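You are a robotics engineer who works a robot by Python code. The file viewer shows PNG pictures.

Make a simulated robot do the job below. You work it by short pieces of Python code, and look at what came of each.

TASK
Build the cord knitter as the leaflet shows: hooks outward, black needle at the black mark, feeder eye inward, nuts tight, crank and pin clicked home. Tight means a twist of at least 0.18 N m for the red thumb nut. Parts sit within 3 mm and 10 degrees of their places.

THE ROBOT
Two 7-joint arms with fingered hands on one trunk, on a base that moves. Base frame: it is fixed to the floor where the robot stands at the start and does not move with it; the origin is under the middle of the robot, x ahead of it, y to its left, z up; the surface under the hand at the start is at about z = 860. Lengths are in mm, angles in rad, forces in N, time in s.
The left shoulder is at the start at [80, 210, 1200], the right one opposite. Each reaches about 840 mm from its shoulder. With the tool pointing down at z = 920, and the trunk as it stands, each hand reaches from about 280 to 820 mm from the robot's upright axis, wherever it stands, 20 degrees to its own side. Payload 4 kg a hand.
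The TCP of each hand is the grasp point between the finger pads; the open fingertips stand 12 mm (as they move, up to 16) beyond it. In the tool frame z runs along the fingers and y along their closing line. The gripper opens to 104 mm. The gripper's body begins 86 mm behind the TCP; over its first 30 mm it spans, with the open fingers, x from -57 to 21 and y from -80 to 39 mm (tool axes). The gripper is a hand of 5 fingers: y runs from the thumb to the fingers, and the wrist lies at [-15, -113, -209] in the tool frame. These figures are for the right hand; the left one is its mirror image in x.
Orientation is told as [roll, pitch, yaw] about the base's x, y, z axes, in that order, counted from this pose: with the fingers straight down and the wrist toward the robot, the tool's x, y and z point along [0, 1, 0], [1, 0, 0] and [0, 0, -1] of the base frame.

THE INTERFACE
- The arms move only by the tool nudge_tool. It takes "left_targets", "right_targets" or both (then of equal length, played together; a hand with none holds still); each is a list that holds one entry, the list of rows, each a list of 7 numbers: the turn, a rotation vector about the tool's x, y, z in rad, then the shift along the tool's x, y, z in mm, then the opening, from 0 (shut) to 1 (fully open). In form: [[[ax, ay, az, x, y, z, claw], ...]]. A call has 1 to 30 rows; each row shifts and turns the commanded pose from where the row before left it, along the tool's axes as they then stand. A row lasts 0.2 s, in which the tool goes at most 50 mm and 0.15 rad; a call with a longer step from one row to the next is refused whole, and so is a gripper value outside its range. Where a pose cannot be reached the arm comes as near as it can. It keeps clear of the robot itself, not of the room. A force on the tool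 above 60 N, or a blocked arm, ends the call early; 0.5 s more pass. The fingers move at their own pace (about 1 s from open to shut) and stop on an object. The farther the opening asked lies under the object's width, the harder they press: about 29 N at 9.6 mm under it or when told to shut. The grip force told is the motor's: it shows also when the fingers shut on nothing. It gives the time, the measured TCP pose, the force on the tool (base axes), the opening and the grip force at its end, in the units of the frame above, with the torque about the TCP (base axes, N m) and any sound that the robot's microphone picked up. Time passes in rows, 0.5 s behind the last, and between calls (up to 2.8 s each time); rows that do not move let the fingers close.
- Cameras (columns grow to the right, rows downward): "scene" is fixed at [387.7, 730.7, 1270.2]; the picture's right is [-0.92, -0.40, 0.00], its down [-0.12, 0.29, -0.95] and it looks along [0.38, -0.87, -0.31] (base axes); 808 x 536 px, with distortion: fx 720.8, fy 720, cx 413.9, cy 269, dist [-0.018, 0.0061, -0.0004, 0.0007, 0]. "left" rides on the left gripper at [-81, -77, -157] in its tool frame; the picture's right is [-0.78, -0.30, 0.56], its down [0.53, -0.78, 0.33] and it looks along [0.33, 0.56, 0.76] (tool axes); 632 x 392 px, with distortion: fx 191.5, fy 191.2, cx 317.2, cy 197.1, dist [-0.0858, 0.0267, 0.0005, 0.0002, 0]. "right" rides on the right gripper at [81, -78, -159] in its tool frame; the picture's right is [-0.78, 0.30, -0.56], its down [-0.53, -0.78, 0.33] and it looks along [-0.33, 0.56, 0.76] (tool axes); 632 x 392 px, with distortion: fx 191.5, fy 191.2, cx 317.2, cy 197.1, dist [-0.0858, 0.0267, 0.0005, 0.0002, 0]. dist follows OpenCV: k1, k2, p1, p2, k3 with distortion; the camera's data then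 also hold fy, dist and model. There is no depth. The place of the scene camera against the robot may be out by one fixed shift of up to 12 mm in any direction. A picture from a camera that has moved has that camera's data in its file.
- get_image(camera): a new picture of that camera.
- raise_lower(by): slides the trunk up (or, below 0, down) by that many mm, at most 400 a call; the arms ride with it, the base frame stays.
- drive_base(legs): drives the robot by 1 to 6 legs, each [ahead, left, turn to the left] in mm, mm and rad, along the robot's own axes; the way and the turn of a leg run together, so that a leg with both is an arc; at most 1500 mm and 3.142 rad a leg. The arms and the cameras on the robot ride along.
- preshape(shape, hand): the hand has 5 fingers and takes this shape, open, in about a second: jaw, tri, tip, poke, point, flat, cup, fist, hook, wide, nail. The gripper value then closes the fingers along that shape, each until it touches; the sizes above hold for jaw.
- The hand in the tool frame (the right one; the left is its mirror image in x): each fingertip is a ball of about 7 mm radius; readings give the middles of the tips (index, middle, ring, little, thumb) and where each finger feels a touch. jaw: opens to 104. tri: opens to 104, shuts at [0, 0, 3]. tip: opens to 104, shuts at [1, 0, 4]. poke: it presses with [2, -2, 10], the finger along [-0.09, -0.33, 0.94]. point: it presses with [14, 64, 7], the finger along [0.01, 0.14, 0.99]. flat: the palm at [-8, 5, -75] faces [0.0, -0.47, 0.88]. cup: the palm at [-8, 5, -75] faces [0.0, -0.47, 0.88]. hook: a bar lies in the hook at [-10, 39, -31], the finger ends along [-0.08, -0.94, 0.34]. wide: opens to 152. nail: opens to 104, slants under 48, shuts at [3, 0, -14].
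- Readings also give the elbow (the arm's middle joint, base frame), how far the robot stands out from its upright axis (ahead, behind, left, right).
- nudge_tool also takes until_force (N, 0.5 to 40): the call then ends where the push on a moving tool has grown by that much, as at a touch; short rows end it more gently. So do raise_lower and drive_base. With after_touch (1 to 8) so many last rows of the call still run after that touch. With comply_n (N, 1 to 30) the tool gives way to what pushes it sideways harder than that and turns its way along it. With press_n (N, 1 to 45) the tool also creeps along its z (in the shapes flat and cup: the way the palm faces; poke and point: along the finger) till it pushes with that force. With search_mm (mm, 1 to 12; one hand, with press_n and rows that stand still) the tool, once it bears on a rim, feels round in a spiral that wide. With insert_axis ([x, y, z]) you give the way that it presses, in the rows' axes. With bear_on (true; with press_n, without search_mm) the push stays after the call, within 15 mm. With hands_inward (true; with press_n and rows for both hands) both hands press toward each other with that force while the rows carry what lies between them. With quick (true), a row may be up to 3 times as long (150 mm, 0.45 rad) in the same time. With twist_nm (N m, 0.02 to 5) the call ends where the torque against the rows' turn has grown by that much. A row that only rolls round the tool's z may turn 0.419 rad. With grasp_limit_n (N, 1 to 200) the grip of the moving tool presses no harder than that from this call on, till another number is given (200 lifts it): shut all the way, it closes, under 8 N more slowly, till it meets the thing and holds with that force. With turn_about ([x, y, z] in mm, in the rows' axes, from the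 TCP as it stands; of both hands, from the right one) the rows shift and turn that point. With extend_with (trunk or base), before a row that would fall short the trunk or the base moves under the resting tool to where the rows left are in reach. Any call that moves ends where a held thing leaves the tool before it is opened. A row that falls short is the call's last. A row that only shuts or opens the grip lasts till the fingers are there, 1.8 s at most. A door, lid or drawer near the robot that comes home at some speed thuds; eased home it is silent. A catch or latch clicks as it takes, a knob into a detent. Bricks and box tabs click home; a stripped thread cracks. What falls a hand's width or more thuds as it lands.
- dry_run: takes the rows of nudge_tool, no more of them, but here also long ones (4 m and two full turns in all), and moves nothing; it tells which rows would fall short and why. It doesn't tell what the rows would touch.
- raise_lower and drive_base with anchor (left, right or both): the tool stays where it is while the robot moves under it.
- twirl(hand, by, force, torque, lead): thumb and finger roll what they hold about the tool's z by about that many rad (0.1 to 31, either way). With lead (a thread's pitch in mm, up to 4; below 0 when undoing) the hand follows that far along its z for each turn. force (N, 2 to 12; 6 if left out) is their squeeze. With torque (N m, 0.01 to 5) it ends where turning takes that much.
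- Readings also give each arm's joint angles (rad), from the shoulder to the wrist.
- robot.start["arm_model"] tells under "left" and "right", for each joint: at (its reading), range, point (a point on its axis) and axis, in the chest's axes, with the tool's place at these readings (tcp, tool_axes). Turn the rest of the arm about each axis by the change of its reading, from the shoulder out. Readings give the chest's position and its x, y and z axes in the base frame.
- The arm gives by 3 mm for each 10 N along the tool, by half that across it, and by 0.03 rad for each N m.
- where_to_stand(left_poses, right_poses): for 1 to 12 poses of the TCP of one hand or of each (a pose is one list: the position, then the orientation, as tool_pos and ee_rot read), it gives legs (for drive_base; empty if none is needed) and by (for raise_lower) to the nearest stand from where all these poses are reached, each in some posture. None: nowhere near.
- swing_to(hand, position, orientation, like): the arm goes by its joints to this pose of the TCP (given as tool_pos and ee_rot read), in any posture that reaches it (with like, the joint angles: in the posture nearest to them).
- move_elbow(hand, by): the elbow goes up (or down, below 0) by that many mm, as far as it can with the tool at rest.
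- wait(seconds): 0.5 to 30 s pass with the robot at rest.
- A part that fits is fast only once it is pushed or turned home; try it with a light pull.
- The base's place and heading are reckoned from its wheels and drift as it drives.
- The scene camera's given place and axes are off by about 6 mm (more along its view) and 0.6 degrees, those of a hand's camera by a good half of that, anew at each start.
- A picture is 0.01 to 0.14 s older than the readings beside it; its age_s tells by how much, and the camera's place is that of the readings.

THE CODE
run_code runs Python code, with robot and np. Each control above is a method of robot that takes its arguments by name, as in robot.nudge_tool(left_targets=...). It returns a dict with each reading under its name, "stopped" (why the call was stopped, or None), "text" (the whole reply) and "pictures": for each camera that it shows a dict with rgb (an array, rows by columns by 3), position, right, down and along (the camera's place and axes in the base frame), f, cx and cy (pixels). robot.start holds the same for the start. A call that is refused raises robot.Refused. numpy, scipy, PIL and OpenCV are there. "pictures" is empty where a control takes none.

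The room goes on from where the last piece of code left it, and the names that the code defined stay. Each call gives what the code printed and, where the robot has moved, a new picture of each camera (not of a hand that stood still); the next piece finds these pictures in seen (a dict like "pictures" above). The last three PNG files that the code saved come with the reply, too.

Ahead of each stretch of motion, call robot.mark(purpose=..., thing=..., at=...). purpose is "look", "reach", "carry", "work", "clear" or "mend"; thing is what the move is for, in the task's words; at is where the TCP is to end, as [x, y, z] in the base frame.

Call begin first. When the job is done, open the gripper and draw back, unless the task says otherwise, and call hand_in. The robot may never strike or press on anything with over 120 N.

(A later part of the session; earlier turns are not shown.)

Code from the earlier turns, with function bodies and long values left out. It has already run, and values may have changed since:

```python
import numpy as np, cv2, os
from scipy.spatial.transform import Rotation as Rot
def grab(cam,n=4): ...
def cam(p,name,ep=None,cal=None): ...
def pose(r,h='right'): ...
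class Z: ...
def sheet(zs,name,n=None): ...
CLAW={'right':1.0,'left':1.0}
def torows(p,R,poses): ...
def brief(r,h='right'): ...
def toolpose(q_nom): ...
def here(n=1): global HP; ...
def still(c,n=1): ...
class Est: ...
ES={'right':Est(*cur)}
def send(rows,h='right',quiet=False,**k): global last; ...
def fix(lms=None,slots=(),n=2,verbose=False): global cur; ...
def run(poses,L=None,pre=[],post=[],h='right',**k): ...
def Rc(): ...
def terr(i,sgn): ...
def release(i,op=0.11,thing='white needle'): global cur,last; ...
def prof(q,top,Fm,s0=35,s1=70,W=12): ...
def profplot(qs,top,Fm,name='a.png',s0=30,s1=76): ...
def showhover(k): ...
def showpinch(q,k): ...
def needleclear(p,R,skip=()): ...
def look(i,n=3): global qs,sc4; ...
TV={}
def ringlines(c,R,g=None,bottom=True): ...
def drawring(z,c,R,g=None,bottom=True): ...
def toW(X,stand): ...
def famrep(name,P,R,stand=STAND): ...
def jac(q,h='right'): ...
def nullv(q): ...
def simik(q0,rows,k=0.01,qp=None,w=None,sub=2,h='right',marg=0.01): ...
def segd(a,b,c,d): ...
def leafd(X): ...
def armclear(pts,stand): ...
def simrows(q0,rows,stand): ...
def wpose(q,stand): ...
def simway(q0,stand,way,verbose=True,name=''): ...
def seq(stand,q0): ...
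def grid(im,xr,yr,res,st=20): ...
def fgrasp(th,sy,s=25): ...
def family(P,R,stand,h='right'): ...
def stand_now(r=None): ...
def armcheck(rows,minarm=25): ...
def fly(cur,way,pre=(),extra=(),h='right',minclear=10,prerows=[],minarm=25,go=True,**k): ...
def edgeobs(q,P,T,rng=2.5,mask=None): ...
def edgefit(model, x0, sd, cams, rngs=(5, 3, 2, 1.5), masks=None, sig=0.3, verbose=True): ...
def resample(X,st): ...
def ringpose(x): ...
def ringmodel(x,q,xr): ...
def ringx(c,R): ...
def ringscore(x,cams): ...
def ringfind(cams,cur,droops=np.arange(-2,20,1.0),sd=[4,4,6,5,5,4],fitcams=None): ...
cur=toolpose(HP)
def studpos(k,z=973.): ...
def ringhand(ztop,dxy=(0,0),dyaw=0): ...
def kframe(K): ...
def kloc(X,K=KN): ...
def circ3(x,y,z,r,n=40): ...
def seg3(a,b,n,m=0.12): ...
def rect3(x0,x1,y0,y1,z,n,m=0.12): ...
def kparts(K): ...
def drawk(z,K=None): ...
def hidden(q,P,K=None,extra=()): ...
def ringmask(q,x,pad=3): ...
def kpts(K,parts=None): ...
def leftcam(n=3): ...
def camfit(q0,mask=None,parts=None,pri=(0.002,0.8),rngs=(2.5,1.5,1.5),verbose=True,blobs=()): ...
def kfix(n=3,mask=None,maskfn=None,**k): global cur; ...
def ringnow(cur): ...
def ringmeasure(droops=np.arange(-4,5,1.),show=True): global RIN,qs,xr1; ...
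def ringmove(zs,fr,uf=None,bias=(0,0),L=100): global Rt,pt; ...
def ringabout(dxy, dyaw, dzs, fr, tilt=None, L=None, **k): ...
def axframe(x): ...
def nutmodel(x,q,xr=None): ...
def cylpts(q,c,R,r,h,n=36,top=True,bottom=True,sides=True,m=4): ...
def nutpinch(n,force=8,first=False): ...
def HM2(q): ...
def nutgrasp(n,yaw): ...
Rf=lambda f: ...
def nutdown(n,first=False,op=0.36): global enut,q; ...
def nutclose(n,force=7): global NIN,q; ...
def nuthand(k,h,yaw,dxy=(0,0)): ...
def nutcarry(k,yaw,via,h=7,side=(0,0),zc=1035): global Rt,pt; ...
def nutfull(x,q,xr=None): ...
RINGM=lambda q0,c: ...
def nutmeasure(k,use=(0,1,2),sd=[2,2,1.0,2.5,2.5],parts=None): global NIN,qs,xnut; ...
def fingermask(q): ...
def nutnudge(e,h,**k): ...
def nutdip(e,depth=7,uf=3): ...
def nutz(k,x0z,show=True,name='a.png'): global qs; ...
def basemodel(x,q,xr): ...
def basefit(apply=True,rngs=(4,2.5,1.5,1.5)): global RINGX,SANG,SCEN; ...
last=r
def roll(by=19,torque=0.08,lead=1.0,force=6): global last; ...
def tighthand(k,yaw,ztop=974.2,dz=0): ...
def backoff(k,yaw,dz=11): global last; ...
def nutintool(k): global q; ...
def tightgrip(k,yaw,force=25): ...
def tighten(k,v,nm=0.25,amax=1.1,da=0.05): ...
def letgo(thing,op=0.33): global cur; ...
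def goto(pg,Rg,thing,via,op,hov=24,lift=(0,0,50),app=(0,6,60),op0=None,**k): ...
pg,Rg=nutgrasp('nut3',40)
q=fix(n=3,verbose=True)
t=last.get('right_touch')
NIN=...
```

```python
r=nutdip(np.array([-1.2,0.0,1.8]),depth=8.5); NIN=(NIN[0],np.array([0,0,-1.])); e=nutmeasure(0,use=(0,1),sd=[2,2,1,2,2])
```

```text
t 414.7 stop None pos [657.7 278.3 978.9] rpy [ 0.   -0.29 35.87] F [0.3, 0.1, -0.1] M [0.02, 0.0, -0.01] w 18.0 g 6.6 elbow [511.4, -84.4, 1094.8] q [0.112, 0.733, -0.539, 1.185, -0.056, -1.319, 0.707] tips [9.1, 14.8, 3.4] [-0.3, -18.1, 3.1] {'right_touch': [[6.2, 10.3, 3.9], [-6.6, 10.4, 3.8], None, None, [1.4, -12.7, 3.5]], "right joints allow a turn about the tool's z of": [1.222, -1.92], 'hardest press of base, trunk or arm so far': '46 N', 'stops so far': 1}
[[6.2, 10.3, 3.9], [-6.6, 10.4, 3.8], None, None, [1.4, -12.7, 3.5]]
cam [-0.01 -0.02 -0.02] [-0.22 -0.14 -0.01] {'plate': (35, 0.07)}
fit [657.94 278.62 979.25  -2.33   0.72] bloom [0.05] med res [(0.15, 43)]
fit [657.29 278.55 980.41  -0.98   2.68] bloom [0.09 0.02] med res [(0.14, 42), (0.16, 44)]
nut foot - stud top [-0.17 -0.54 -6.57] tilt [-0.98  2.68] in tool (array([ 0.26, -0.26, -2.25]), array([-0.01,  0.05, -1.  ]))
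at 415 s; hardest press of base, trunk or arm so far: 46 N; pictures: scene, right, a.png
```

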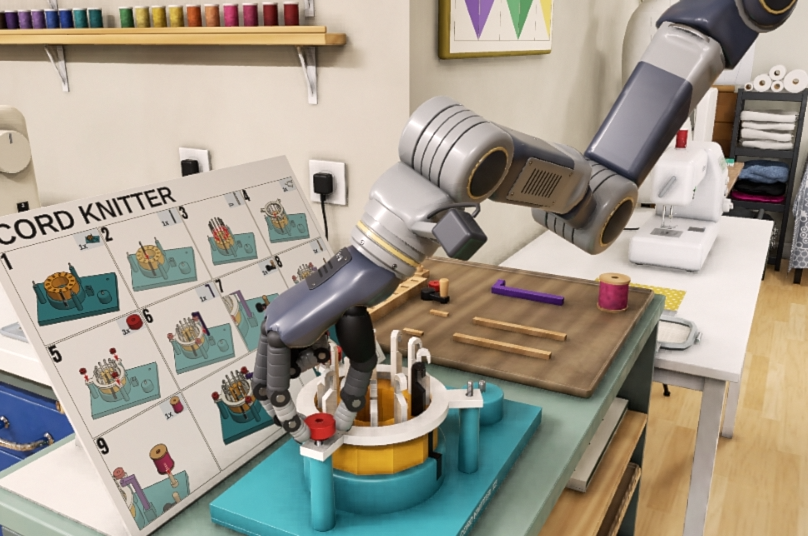

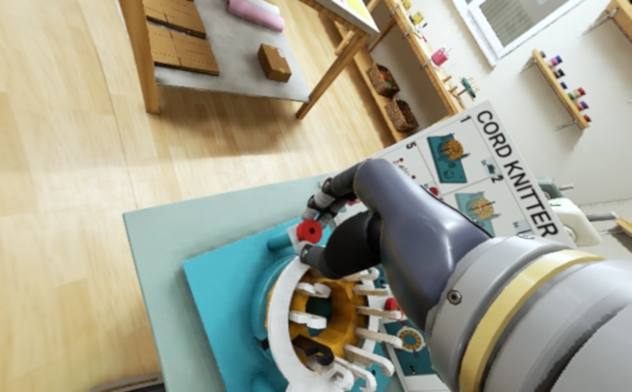

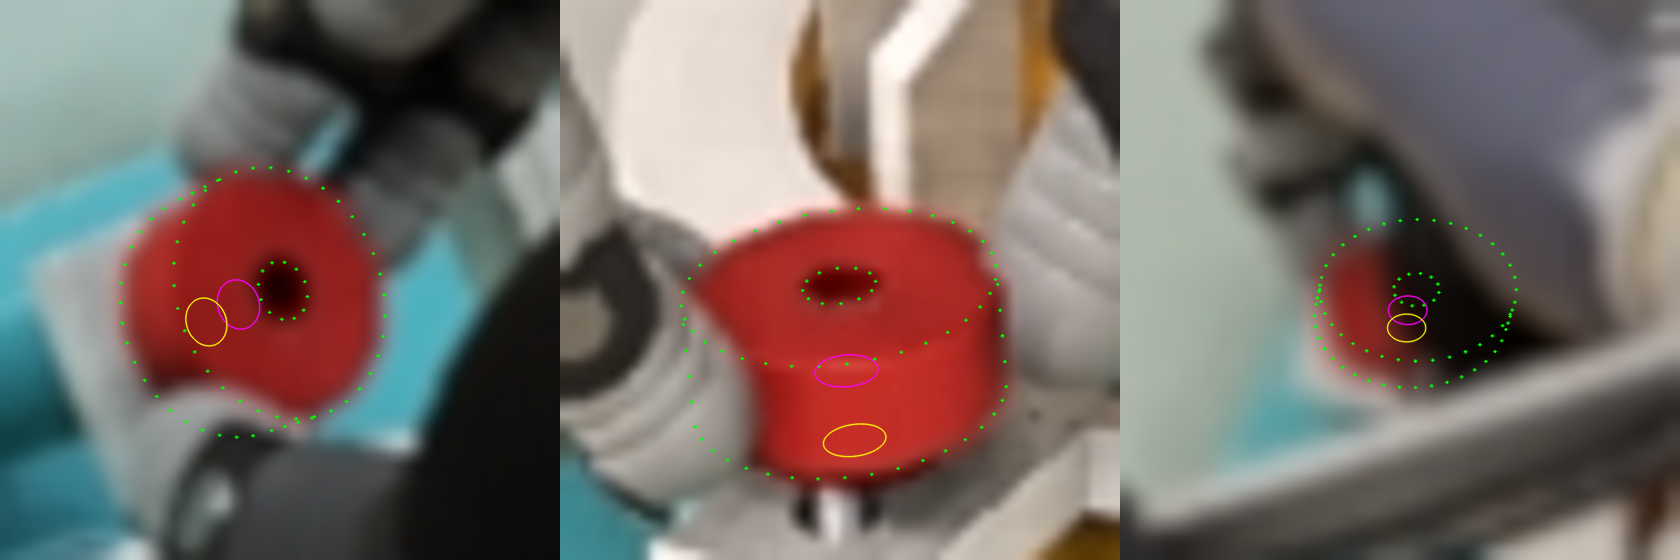

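```python
def nutstart(k,turn,dxy=(0,0)):
    global NIN
    robot.mark(purpose='work',thing='red thumb nut',at=cur[0].tolist())
    z0=cur[0][2]; d=cur[1].T@np.array([dxy[0],dxy[1],0]); w=np.array([0.1,0.2,0.2,0.19,0.1]); w*=turn/w.sum()
    rows=[[0,0,float(a),float(d[0])*(j==0),float(d[1])*(j==0),0,0.0] for j,a in enumerate(w)]
    if not armcheck(rows): raise RuntimeError('arm')
    r=send(rows,press_n=3,turn_about=[float(NIN[0][0]),float(NIN[0][1]),0.0],twist_nm=0.12)
    NIN=(NIN[0],np.array([0,0,-1.])); e=nutmeasure(k,use=(0,1),sd=[2,2,1,2,2]); print(cur[0],cur[0][2]-z0)
nutstart(0,0.66,(-0.4,0.3))
```

```text
arm: err 0.0 clear 64 (needles) lim 0.41 elbow [ 495.  -27. 1131.] q [-0.11  0.89 -0.46  0.89 -0.28 -1.6   1.37]
t 416.3 stop None pos [658.4 279.3 976.4] rpy [-0.06  0.   -2.01] F [0.0, -0.6, 4.2] M [0.02, 0.0, 0.05] w 18.1 g 7.3 elbow [494.8, -24.1, 1127.4] q [-0.113, 0.894, -0.45, 0.874, -0.291, -1.59, 1.374] tips [9.1, 14.6, 3.9] [-1.0, -18.0, 3.1] {'right_touch': [[6.6, 9.7, 3.9], [-5.1, 9.8, 3.1], None, None, [1.5, -14.1, 2.8]], "right joints allow a turn about the tool's z of": [0.524, -2.443], 'hardest press of base, trunk or arm so far': '46 N', 'stops so far': 1}
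cam [0.06 0.01 0.02] [ 0.5  -1.13 -0.93] {'boss': (29, 0.27), 'plate': (67, 0.14)}
fit [657.34 277.66 977.05  -2.14  -0.26] bloom [0.03] med res [(0.11, 44)]
fit [657.28 277.85 977.53  -0.33  -0.04] bloom [0.07 0.07] med res [(0.16, 44), (0.17, 45)]
nut foot - stud top [ 0.48 -1.08 -9.47] tilt [-0.33 -0.04] in tool (array([ 0.27, -0.13, -2.02]), array([ 0.01,  0.  , -1.  ]))
[657.4  277.57 975.51] -2.660474501293379
at 416 s; hardest press of base, trunk or arm so far: 46 N; pictures: scene, right, a.png
```

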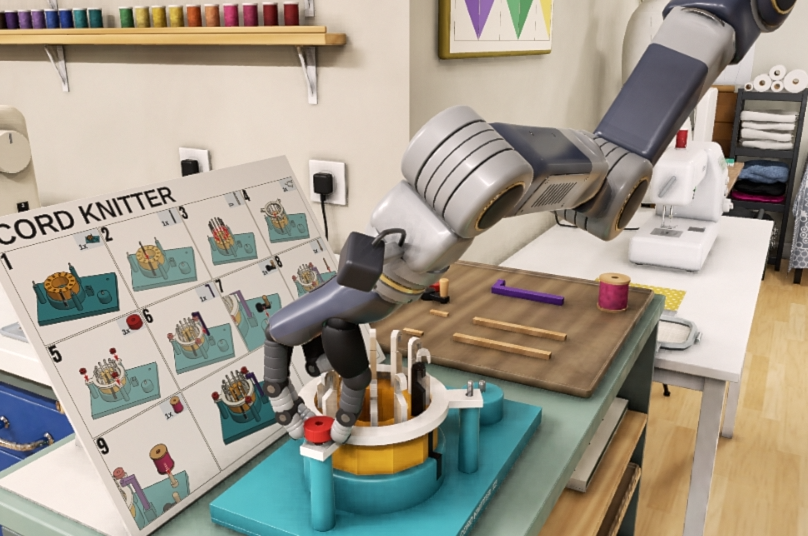

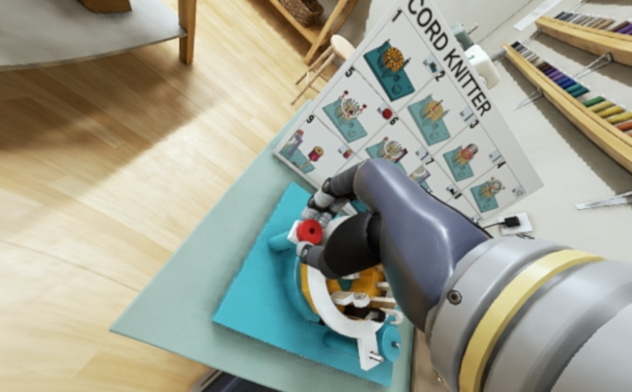

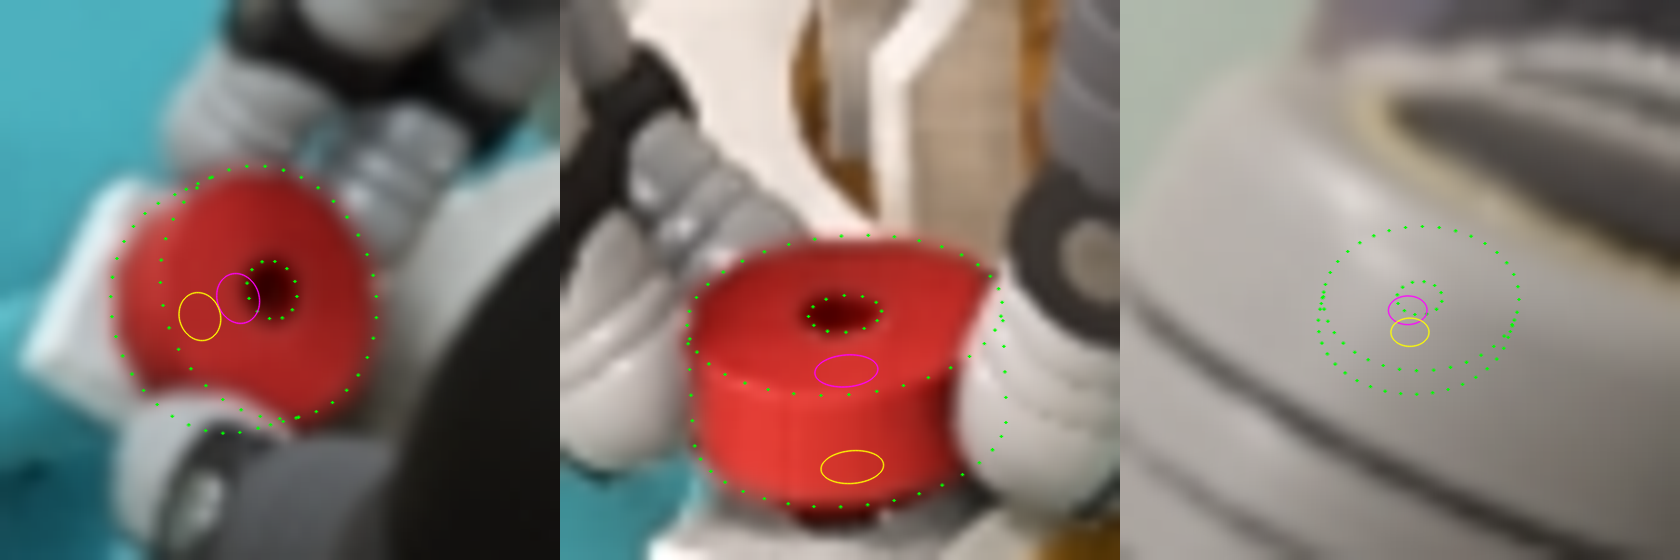

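```python
def totip(k,ztop=978.2):
    global last,q
    p,R=cur[0],Rc(); ES['right']=Est(p,R); ES['right'].L=0
    r=run([(p+[0,0,0.5],R,0.3),(p+[0,0,3],R,0.5),(p+[0,0,7],R,0.72),(p+[0,0,9],R,0.9)],L=5,quiet=True)
    r=robot.preshape(shape='tip',hand='right'); last=r; CLAW['right']=1.0
    basefit(); q=kfix(3,maskfn=RINGM,verbose=False); x=edgefit(nutmodel,np.r_[studpos(k,ztop),0,0],[1,1,0.4,0.1,0.1],[q,cam(grab('scene',3),'scene')] if k!=2 else [q],rngs=(2.5,1.5,1.2))
    p,R=ES['right'].base(10); d=x[:3]-R@[0.4,-0.6,-1.3]-p
    r=run([(p+d*a,R,c) for a,c in((0.25,0.75),(0.6,0.5),(0.9,0.33),(1,0.31))],L=10,quiet=True)
    xa=nutz(k,ztop); return cur[1].T@(xa[:3]-cur[0])
v=totip(0)
if abs(v[0]-0.4)<2 and abs(v[1]+0.6)<2.2 and -3.5<v[2]<0.5:
    robot.mark(purpose='work',thing='red thumb nut',at=(cur[0]-[0,0,4]).tolist())
    r=robot.twirl(hand='right',by=19,force=6,lead=1.5); last=r; ES['right']=Est(*pose(r)); ES['right'].L=0
    print('t',r['t'],'stopped',r['stopped'],r['right_tool_pos'],np.degrees(r['right_ee_rot']),r['right_gripper_width'],r['text'].split('stops so far')[1])
    basefit(); xa=nutz(0,974.5)
```

```text
fit [649.49 191.35  85.2 ] bloom [-0.08 -0.  ] med res [(0.07, 69), (0.21, 40)]
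base now [649.5 191.4  85.2] change [ 0.    0.04 -0.02] total [-1.1  -0.8  -0.55]
fit [657.13 278.01 977.62   0.01   0.  ] bloom [0.07 0.06] med res [(0.16, 69), (0.22, 72)]
fit [656.53 278.54 978.79  -0.06   0.03] bloom [0.12] med res [(0.21, 65)]
nut top z 978.79 in tool [ 1.43 -0.64 -4.33] hand [657.14 277.07 974.47]
at 430 s; hardest press of base, trunk or arm so far: 46 N; pictures: scene, right, a.png
```

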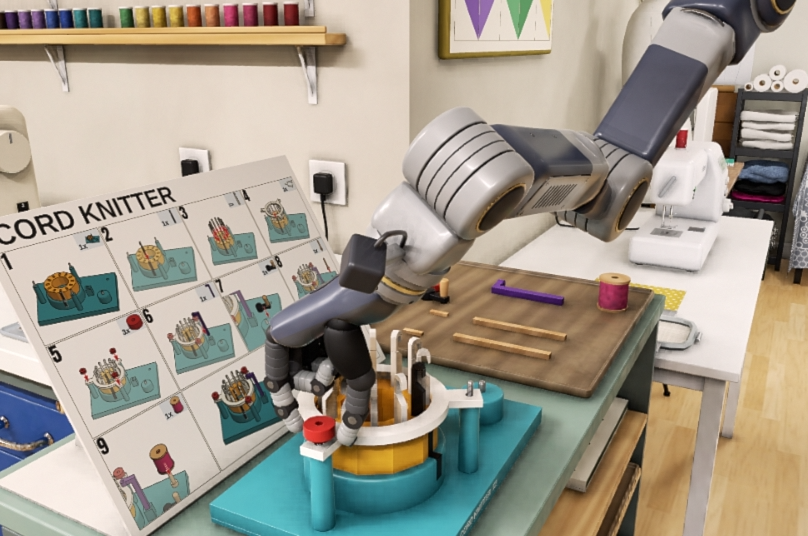

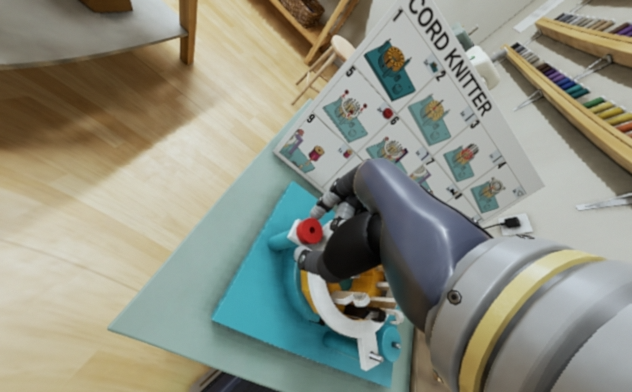

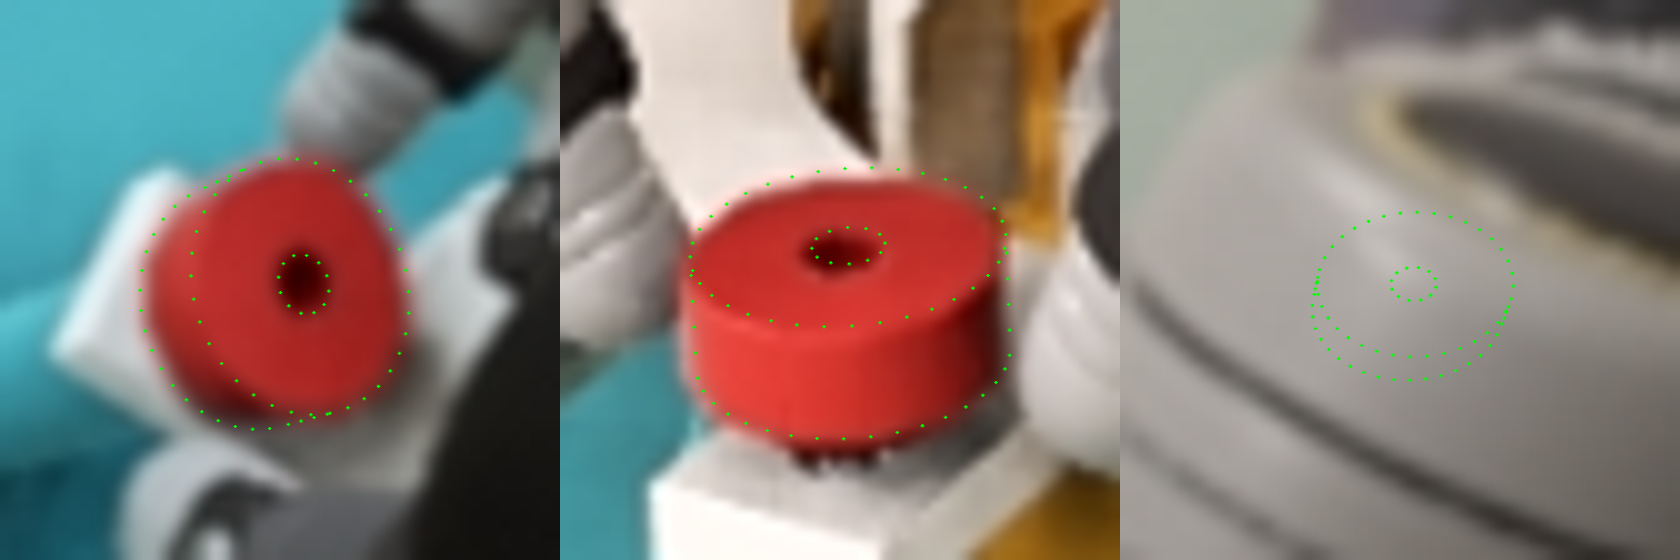

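```python
def spin(k,by=19,lead=1.5):
    global last
    robot.mark(purpose='work',thing='red thumb nut',at=(cur[0]-[0,0,4]).tolist())
    r=robot.twirl(hand='right',by=by,force=6,lead=lead); last=r; ES['right']=Est(*pose(r)); ES['right'].L=0
    print('t',r['t'],'stopped',r['stopped'],r['right_tool_pos'],np.degrees(r['right_ee_rot']),r['right_gripper_width'],r['text'].split('stops so far')[1])
    basefit(); return nutz(k,975)
r=send([[0,0,0,0.3,0,-1.2,0.3],[0,0,0,0.2,0,-0.9,0.29]],quiet=True)
xa=spin(0)
```

```text
t 486.2 stopped None [657.1, 278.5, 974.0] [-0.06 -0.11 -1.83] 27.7 : 1
fingers rolled: 18.972
strokes: 27
fit [649.5  191.34  85.21] bloom [-0.08  0.02] med res [(0.06, 69), (0.18, 43)]
base now [649.51 191.38  85.22] change [ 0.01 -0.01  0.01] total [-1.09 -0.82 -0.53]
fit [656.38 278.41 974.98  -0.08   0.06] bloom [0.19] med res [(0.15, 65)]
nut top z 974.98 in tool [ 1.01 -0.57 -2.07] hand [656.92 277.37 972.92]
at 486 s; hardest press of base, trunk or arm so far: 46 N; pictures: scene, a.png
```

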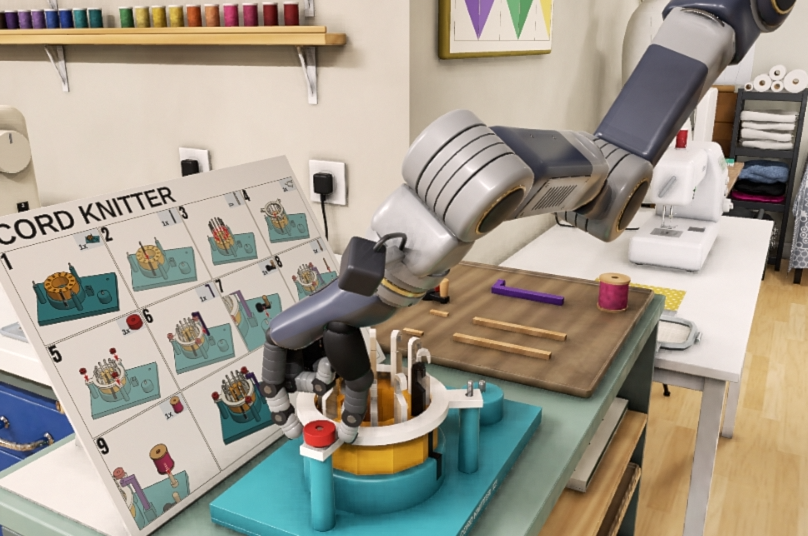

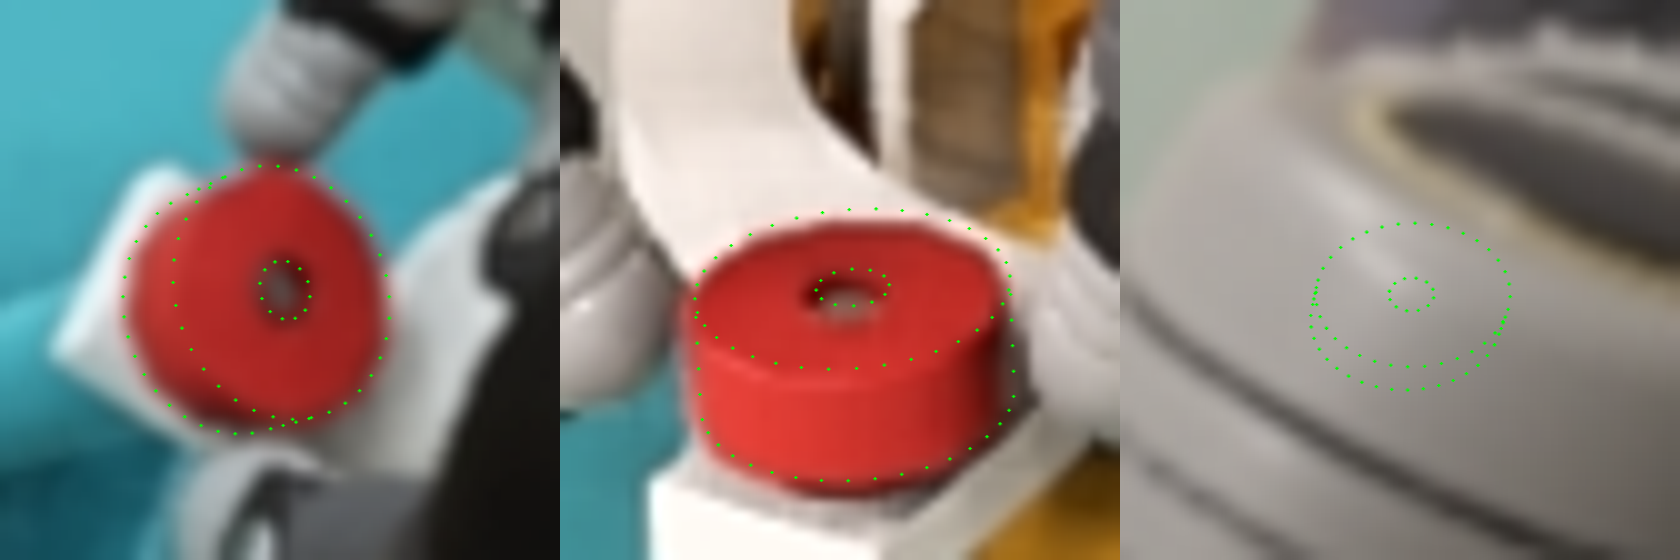

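```python
import inspect
xa=nutz(0,975)
for i in range(2): nutz(0,974.5,show=False)
```

```text
fit [656.4  278.43 974.95  -0.08   0.06] bloom [0.19] med res [(0.16, 64)]
nut top z 974.95 in tool [ 0.98 -0.55 -2.03] hand [656.93 277.43 972.92]
fit [656.39 278.42 974.97  -0.08   0.06] bloom [0.2] med res [(0.16, 63)]
nut top z 974.97 in tool [ 1.   -0.56 -2.04] hand [656.93 277.4  972.94]
fit [656.38 278.41 974.99  -0.08   0.06] bloom [0.19] med res [(0.16, 65)]
nut top z 974.99 in tool [ 1.01 -0.57 -2.07] hand [656.93 277.38 972.93]
at 486 s; hardest press of base, trunk or arm so far: 46 N; pictures: a.png
```

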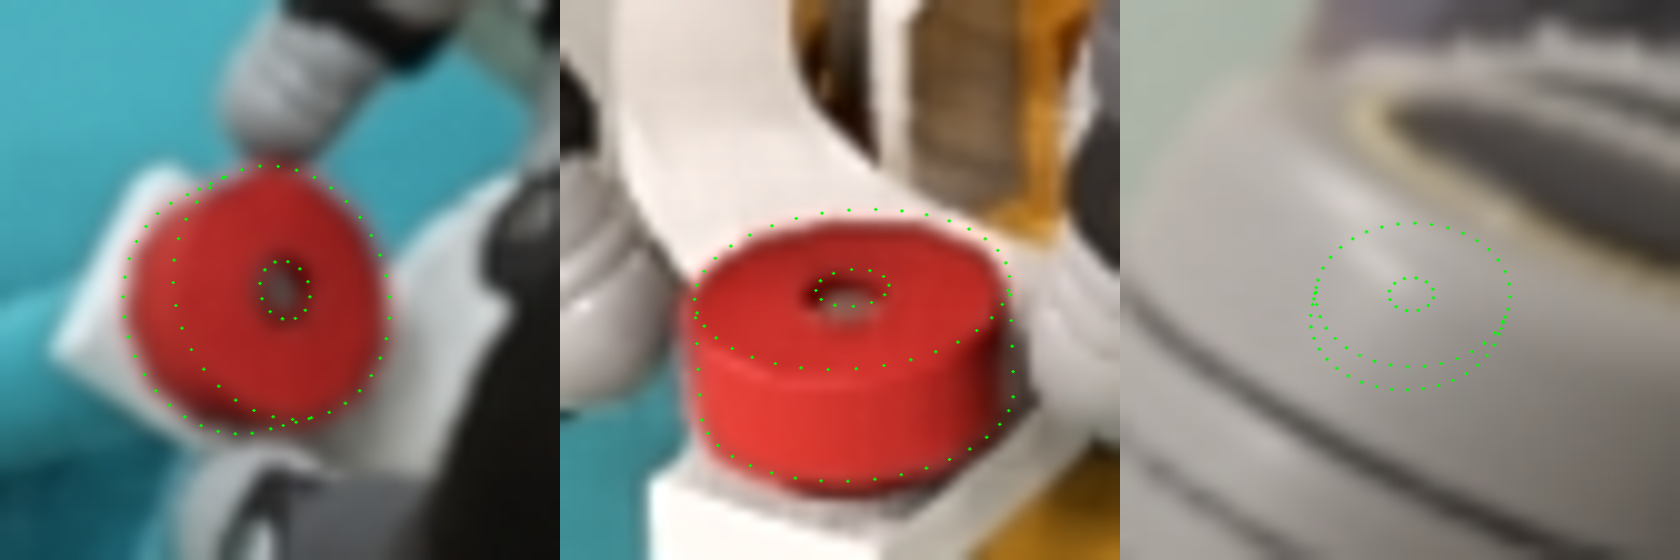

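```python
xa=spin(0,by=4.5)
```

```text
t 568.7 stopped the grip shut on nothing [655.3, 296.9, 974.3] [ 0.92  0.57 18.33] 0.1 : 1
fingers rolled: 4.171
strokes: 8
stopped: the grip shut on nothing
fit [650.4  189.54  84.84] bloom [-0.09  0.1 ] med res [(0.06, 72), (0.2, 54)]
base now [650.41 189.58  84.85] change [ 0.9  -1.8  -0.37] total [-0.19 -2.62 -0.9 ]
fit [658.29 277.02 975.     0.     0.  ] bloom [0.] med res [(None, 0)]
nut top z 975.00 in tool [-17.63  -4.56  -1.82] hand [657.08 295.21 973.37]
at 570 s; hardest press of base, trunk or arm so far: 46 N; pictures: scene, right, a.png
```

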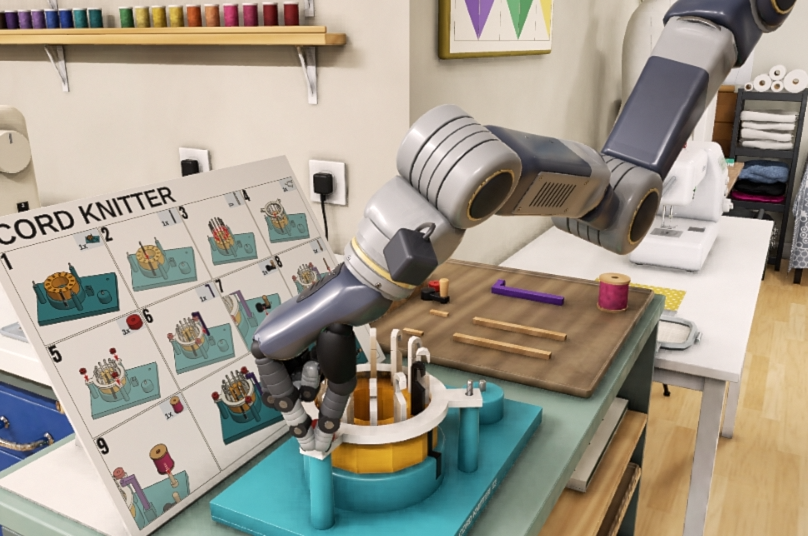

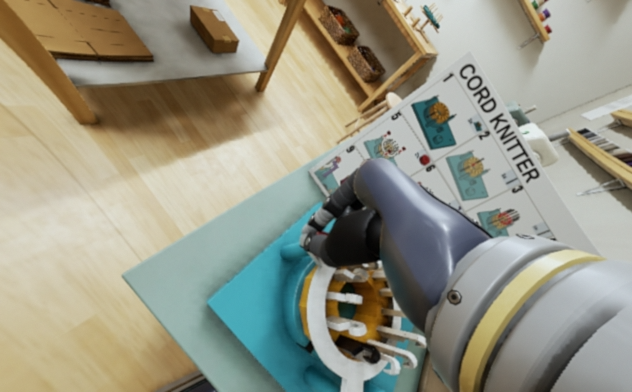

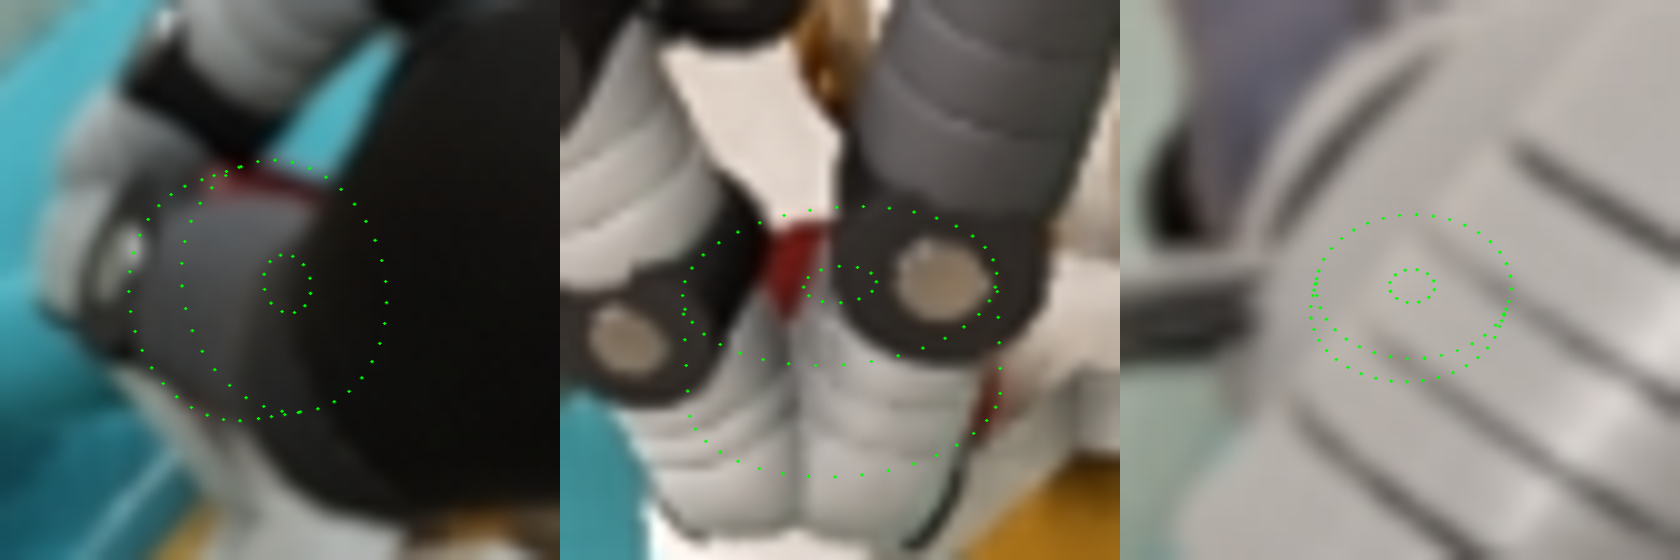

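```python
print(last['text'])
s=cam(grab('scene',4),'scene'); l=leftcam(); q=kfix(4,maskfn=RINGM)
sheet([Z(s,studpos(0),(70,70),5),Z(q,studpos(0),(70,70),5)],'a.png')
print(cur)
```

```text
t: 568.7
left_tool_pos: [419.9, 381.0, 1313.9]
left_ee_rot: [0.001, 0.003, 0.933]
left_contact_force: [-0.3, -0.3, -0.3]
left_mean force: [0.21, 0.06, 0.0]
left_moment: [-0.01, 0.01, 0.0]
left_gripper_width: 104.0
left_grasp_force: 0.1
left_shape: jaw
left_fingertips: [[-5.9, 58.0, 3.3], [11.5, 59.2, 4.0], [28.1, 60.1, 0.4], [43.1, 57.3, -19.0], [-0.5, -58.6, 1.7]]
left_joint angles: [0.251, 1.52, -0.703, 1.368, 0.71, -1.932, 0.634]
left_elbow: [139.8, 318.2, 1301.0]
right_tool_pos: [655.3, 296.9, 974.3]
right_ee_rot: [0.016, 0.01, 0.32]
right_contact_force: [-2.0, 2.3, -0.7]
right_mean force: [-3.02, 3.58, 0.3]
right_moment: [-0.03, -0.01, -0.04]
right_gripper_width: 0.1
right_grasp_force: 29.1
right_shape: tip
right_fingertips: [[3.1, -1.7, 2.2], [-7.6, -2.7, -55.8], [-25.7, -4.9, -63.6], [-35.7, -5.8, -68.6], [-1.5, -6.8, 2.7]]
right_joint angles: [-0.113, 0.806, -0.311, 0.99, -0.293, -1.393, 0.99]
right_elbow: [484.5, -42.6, 1110.3]
trunk travel left (down, up): [-705.0, 135.0]
robot x, y, heading: [157.5, -155.4, 0.933]
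stands out: [701.0, 270.0, 373.0, 280.0]
chest position: [161.4, -147.7, 1329.9]
chest axes: [[0.5969, 0.8023, -0.0038], [-0.8023, 0.5969, -0.0014], [0.0012, 0.0039, 1.0]]
hardest press of base, trunk or arm so far: 46 N
stops so far: 1
fingers rolled: 4.171
strokes: 8
stopped: the grip shut on nothing
cam [-0.02  0.09 -0.11] [ 0.38 -1.72  0.04] {'plate': (36, 0.24)}
(array([657.08, 295.24, 973.38]), array([[-0.31,  0.95, -0.01],
       [ 0.95,  0.31,  0.01],
       [ 0.01, -0.01, -1.  ]]))
at 570 s; hardest press of base, trunk or arm so far: 46 N; pictures: a.png
```

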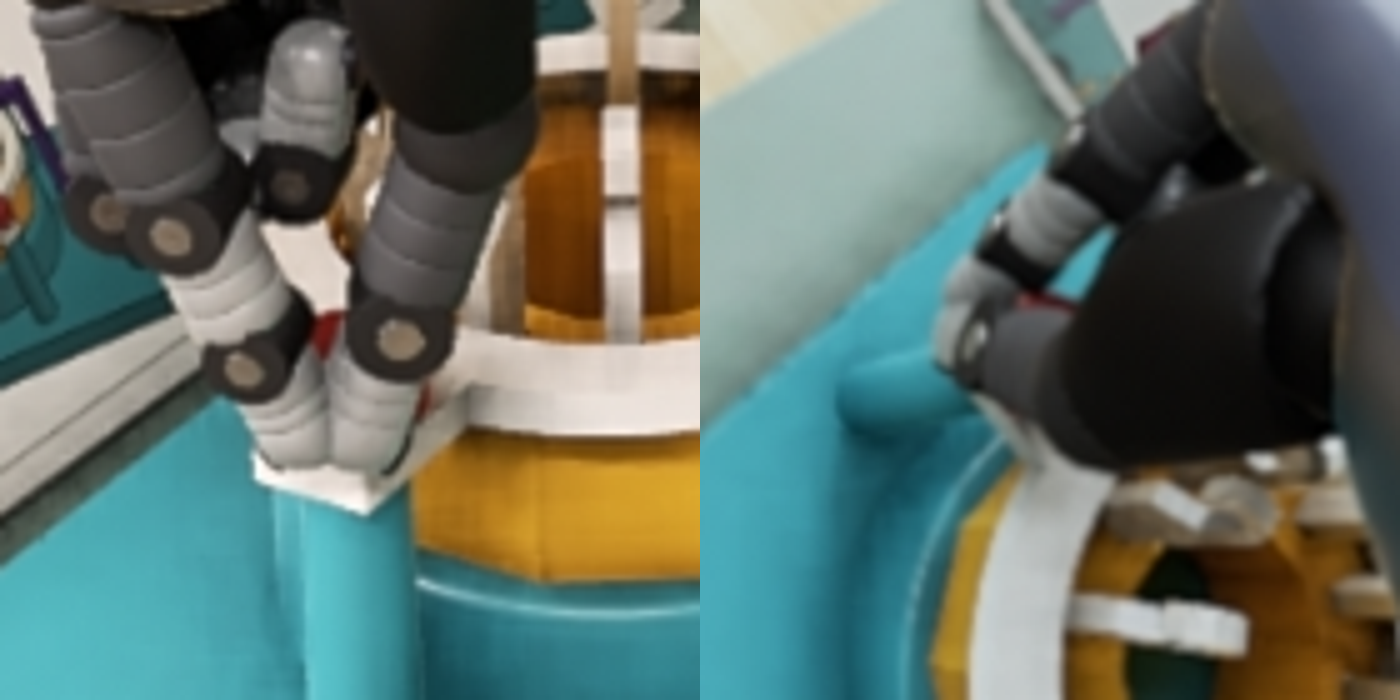

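```python
ES['right']=Est(cur[0],Rc()); ES['right'].L=0; p,R=ES['right'].base(0); pt,Rt=tighthand(0,24,dz=12); CLAW['right']=0.0
robot.mark(purpose='mend',thing='red thumb nut',at=pt.tolist())
rv=Rot.from_matrix(R.T@Rt).as_rotvec(); Rf=lambda f:R@Rot.from_rotvec(f*rv).as_matrix()
poses=[(p+[-1.5,3,1.5],R,0.0),(p+[-1.5,3.5,7],Rf(0.1),0.1),(p+[-1,1,13],Rf(0.3),0.3),(p*0.5+pt*0.5+[0,0,7],Rf(0.65),0.55),(pt+[0,1.5,0.5],Rf(0.95),0.75),(pt,Rt,0.85)]
rows=torows(p,R,poses); print(np.round(rows,2)); 
if armcheck(rows):
    r=send(rows); print(r.get('right_touch'))
    r=robot.preshape(shape='tri',hand='right'); last=r; CLAW['right']=1.0; brief(r)
    basefit(); xa=nutz(0,974.5)
```

```text
[[  0.     0.     0.     3.34  -0.5   -1.44   0.  ]
 [ -0.    -0.    -0.01   0.56   0.1   -5.49   0.1 ]
 [ -0.    -0.    -0.02  -2.44  -0.39  -6.03   0.3 ]
 [ -0.    -0.01  -0.03 -10.12  -1.55  -0.02   0.55]
 [ -0.    -0.    -0.03  -7.37  -1.89   0.55   0.75]
 [ -0.    -0.    -0.    -1.37  -0.6    0.5    0.85]]
arm: err 0.0 clear 75 (needles) lim 0.59 elbow [ 484.  -58. 1101.] q [-0.06  0.75 -0.32  1.13 -0.26 -1.41  0.85]
t 571.2 stop None pos [659.3 277.  985.2] rpy [ 0.23  0.06 23.84] F [-0.8, -1.0, -0.5] M [0.0, 0.0, -0.01] w 83.1 g 0.0 elbow [486.2, -59.3, 1096.3] q [-0.056, 0.742, -0.318, 1.136, -0.262, -1.41, 0.841] tips [0.2, 47.0, 5.1] [-0.4, -46.8, 2.5] {"right joints allow a turn about the tool's z of": [1.047, -2.094], 'hardest press of base, trunk or arm so far': '46 N', 'stops so far': 1}
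None
t 572.1 stop None pos [659.6 277.  985.3] rpy [ 0.23  0.06 23.72] F [-0.6, 0.0, -0.4] M [0.0, -0.02, 0.04] w 96.4 g 0.1 elbow [486.2, -59.3, 1096.3] q [-0.056, 0.742, -0.318, 1.136, -0.262, -1.41, 0.843] tips [7.5, 56.5, 3.3] [0.1, -59.5, 2.0] {'hardest press of base, trunk or arm so far': '46 N', 'stops so far': 1}
fit [650.42 189.62  84.82] bloom [-0.07 -0.03] med res [(0.06, 72), (0.28, 59)]
base now [650.42 189.66  84.83] change [ 0.02  0.09 -0.02] total [-0.18 -2.54 -0.92]
fit [658.27 276.91 974.53  -0.04  -0.01] bloom [0.23] med res [(0.12, 70)]
nut top z 974.53 in tool [ 1.23 -1.26 10.28] hand [659.95 276.28 984.8 ]
at 572 s; hardest press of base, trunk or arm so far: 46 N; pictures: scene, right, a.png
```

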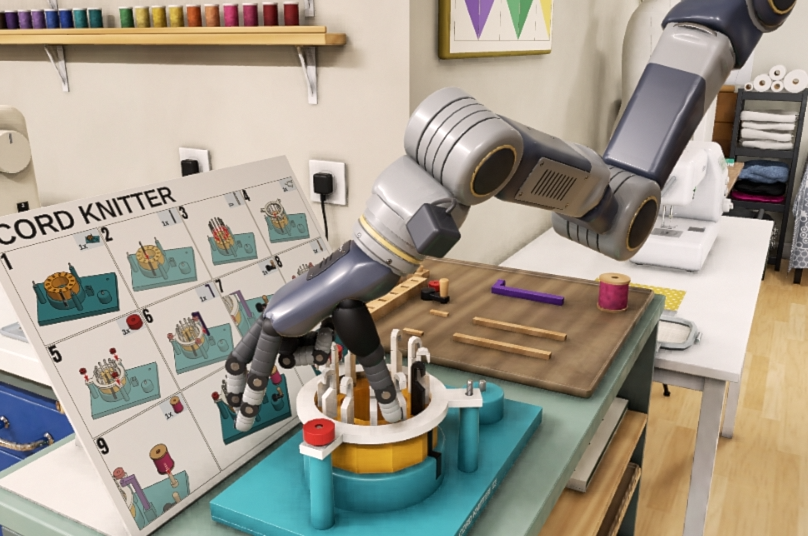

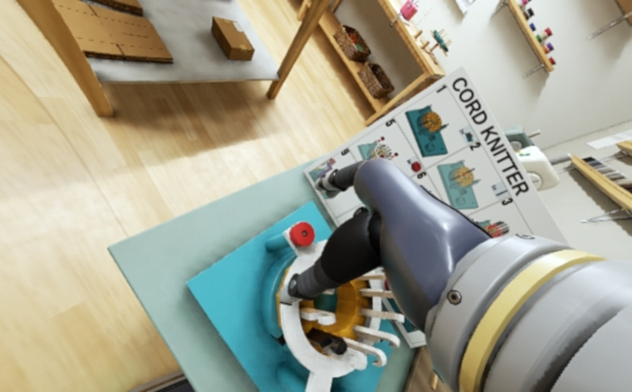

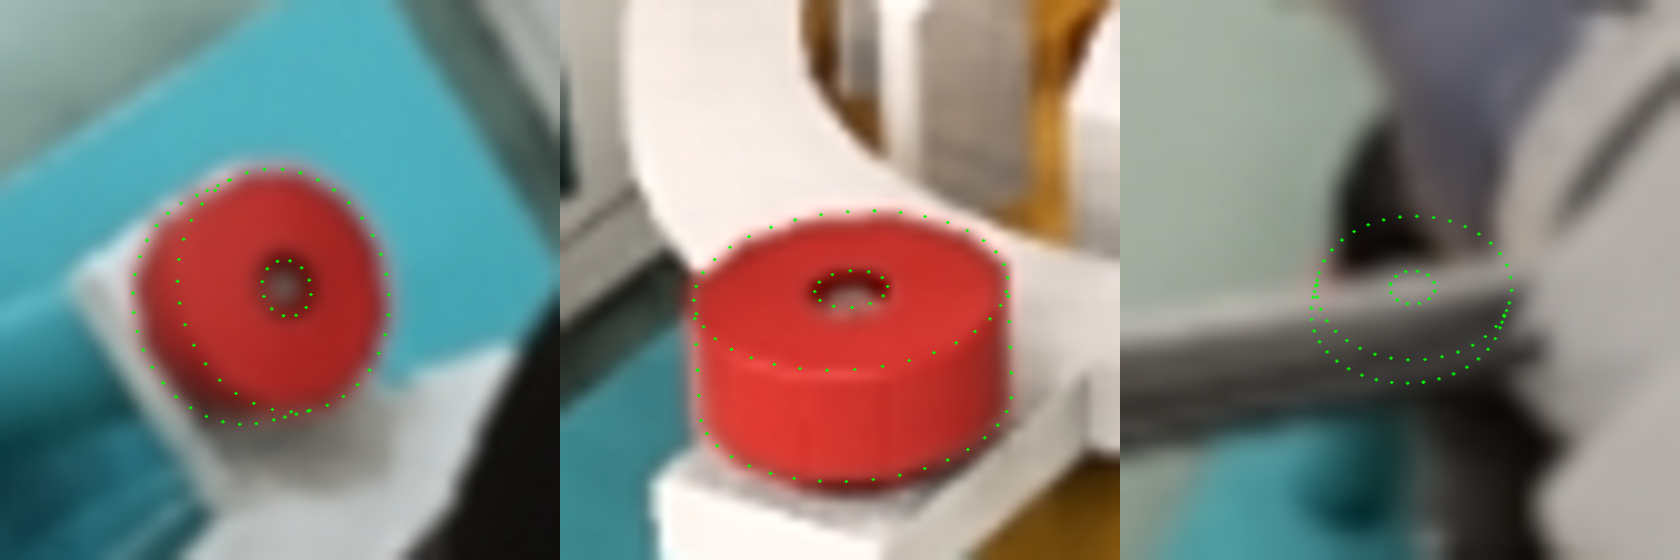

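```python
robot.mark(purpose='reach',thing='red thumb nut',at=tighthand(0,36)[0].tolist())
v=tightgrip(0,36); print(last['right_contact_force'],last['right_moment'],last.get('right_touch'))
s=cam(grab('scene',4),'scene'); sheet([Z(s,studpos(0),(45,45),7),Z(q,studpos(0),(45,45),7)],'a.png')
```

```text
None None
fit [658.82 276.97 974.21  -0.     0.01] bloom [0.14] med res [(0.12, 71)]
nut top in tool [-0.01 -0.48 -0.22]
t 575.7 stop None pos [659.4 277.7 972. ] rpy [-0.23 -0.23 35.92] F [-2.4, -0.5, -0.2] M [0.02, 0.01, -0.03] w 15.7 g 23.5 elbow [488.8, -76.9, 1087.7] q [-0.002, 0.695, -0.33, 1.169, -0.161, -1.295, 0.621] tips [8.4, 13.0, 5.1] [0.1, -16.9, 3.5] {'left_mean force': [0.0, -0.22, 0.08], 'right_mean force': [-1.13, -0.12, -0.06], 'right_touch': [[5.7, 9.7, 4.0], [-6.0, 11.3, 3.4], None, None, [-0.3, -11.4, 3.1]], "right joints allow a turn about the tool's z of": [1.222, -1.745], 'hardest press of base, trunk or arm so far': '46 N', 'stops so far': 1}
[[8.4, 13.0, 5.1], [-9.8, 14.5, 3.0], [-25.1, -6.9, -60.6], [-36.4, -7.5, -67.1], [0.1, -16.9, 3.5]]
fit [658.73 277.38 974.2   -0.    -0.  ] bloom [0.13] med res [(0.09, 36)]
nut top in tool [-0.41 -0.24 -1.87]
[-2.4, -0.5, -0.2] [0.02, 0.01, -0.03] [[5.7, 9.7, 4.0], [-6.0, 11.3, 3.4], None, None, [-0.3, -11.4, 3.1]]
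at 576 s; hardest press of base, trunk or arm so far: 46 N; pictures: scene, right, a.png
```

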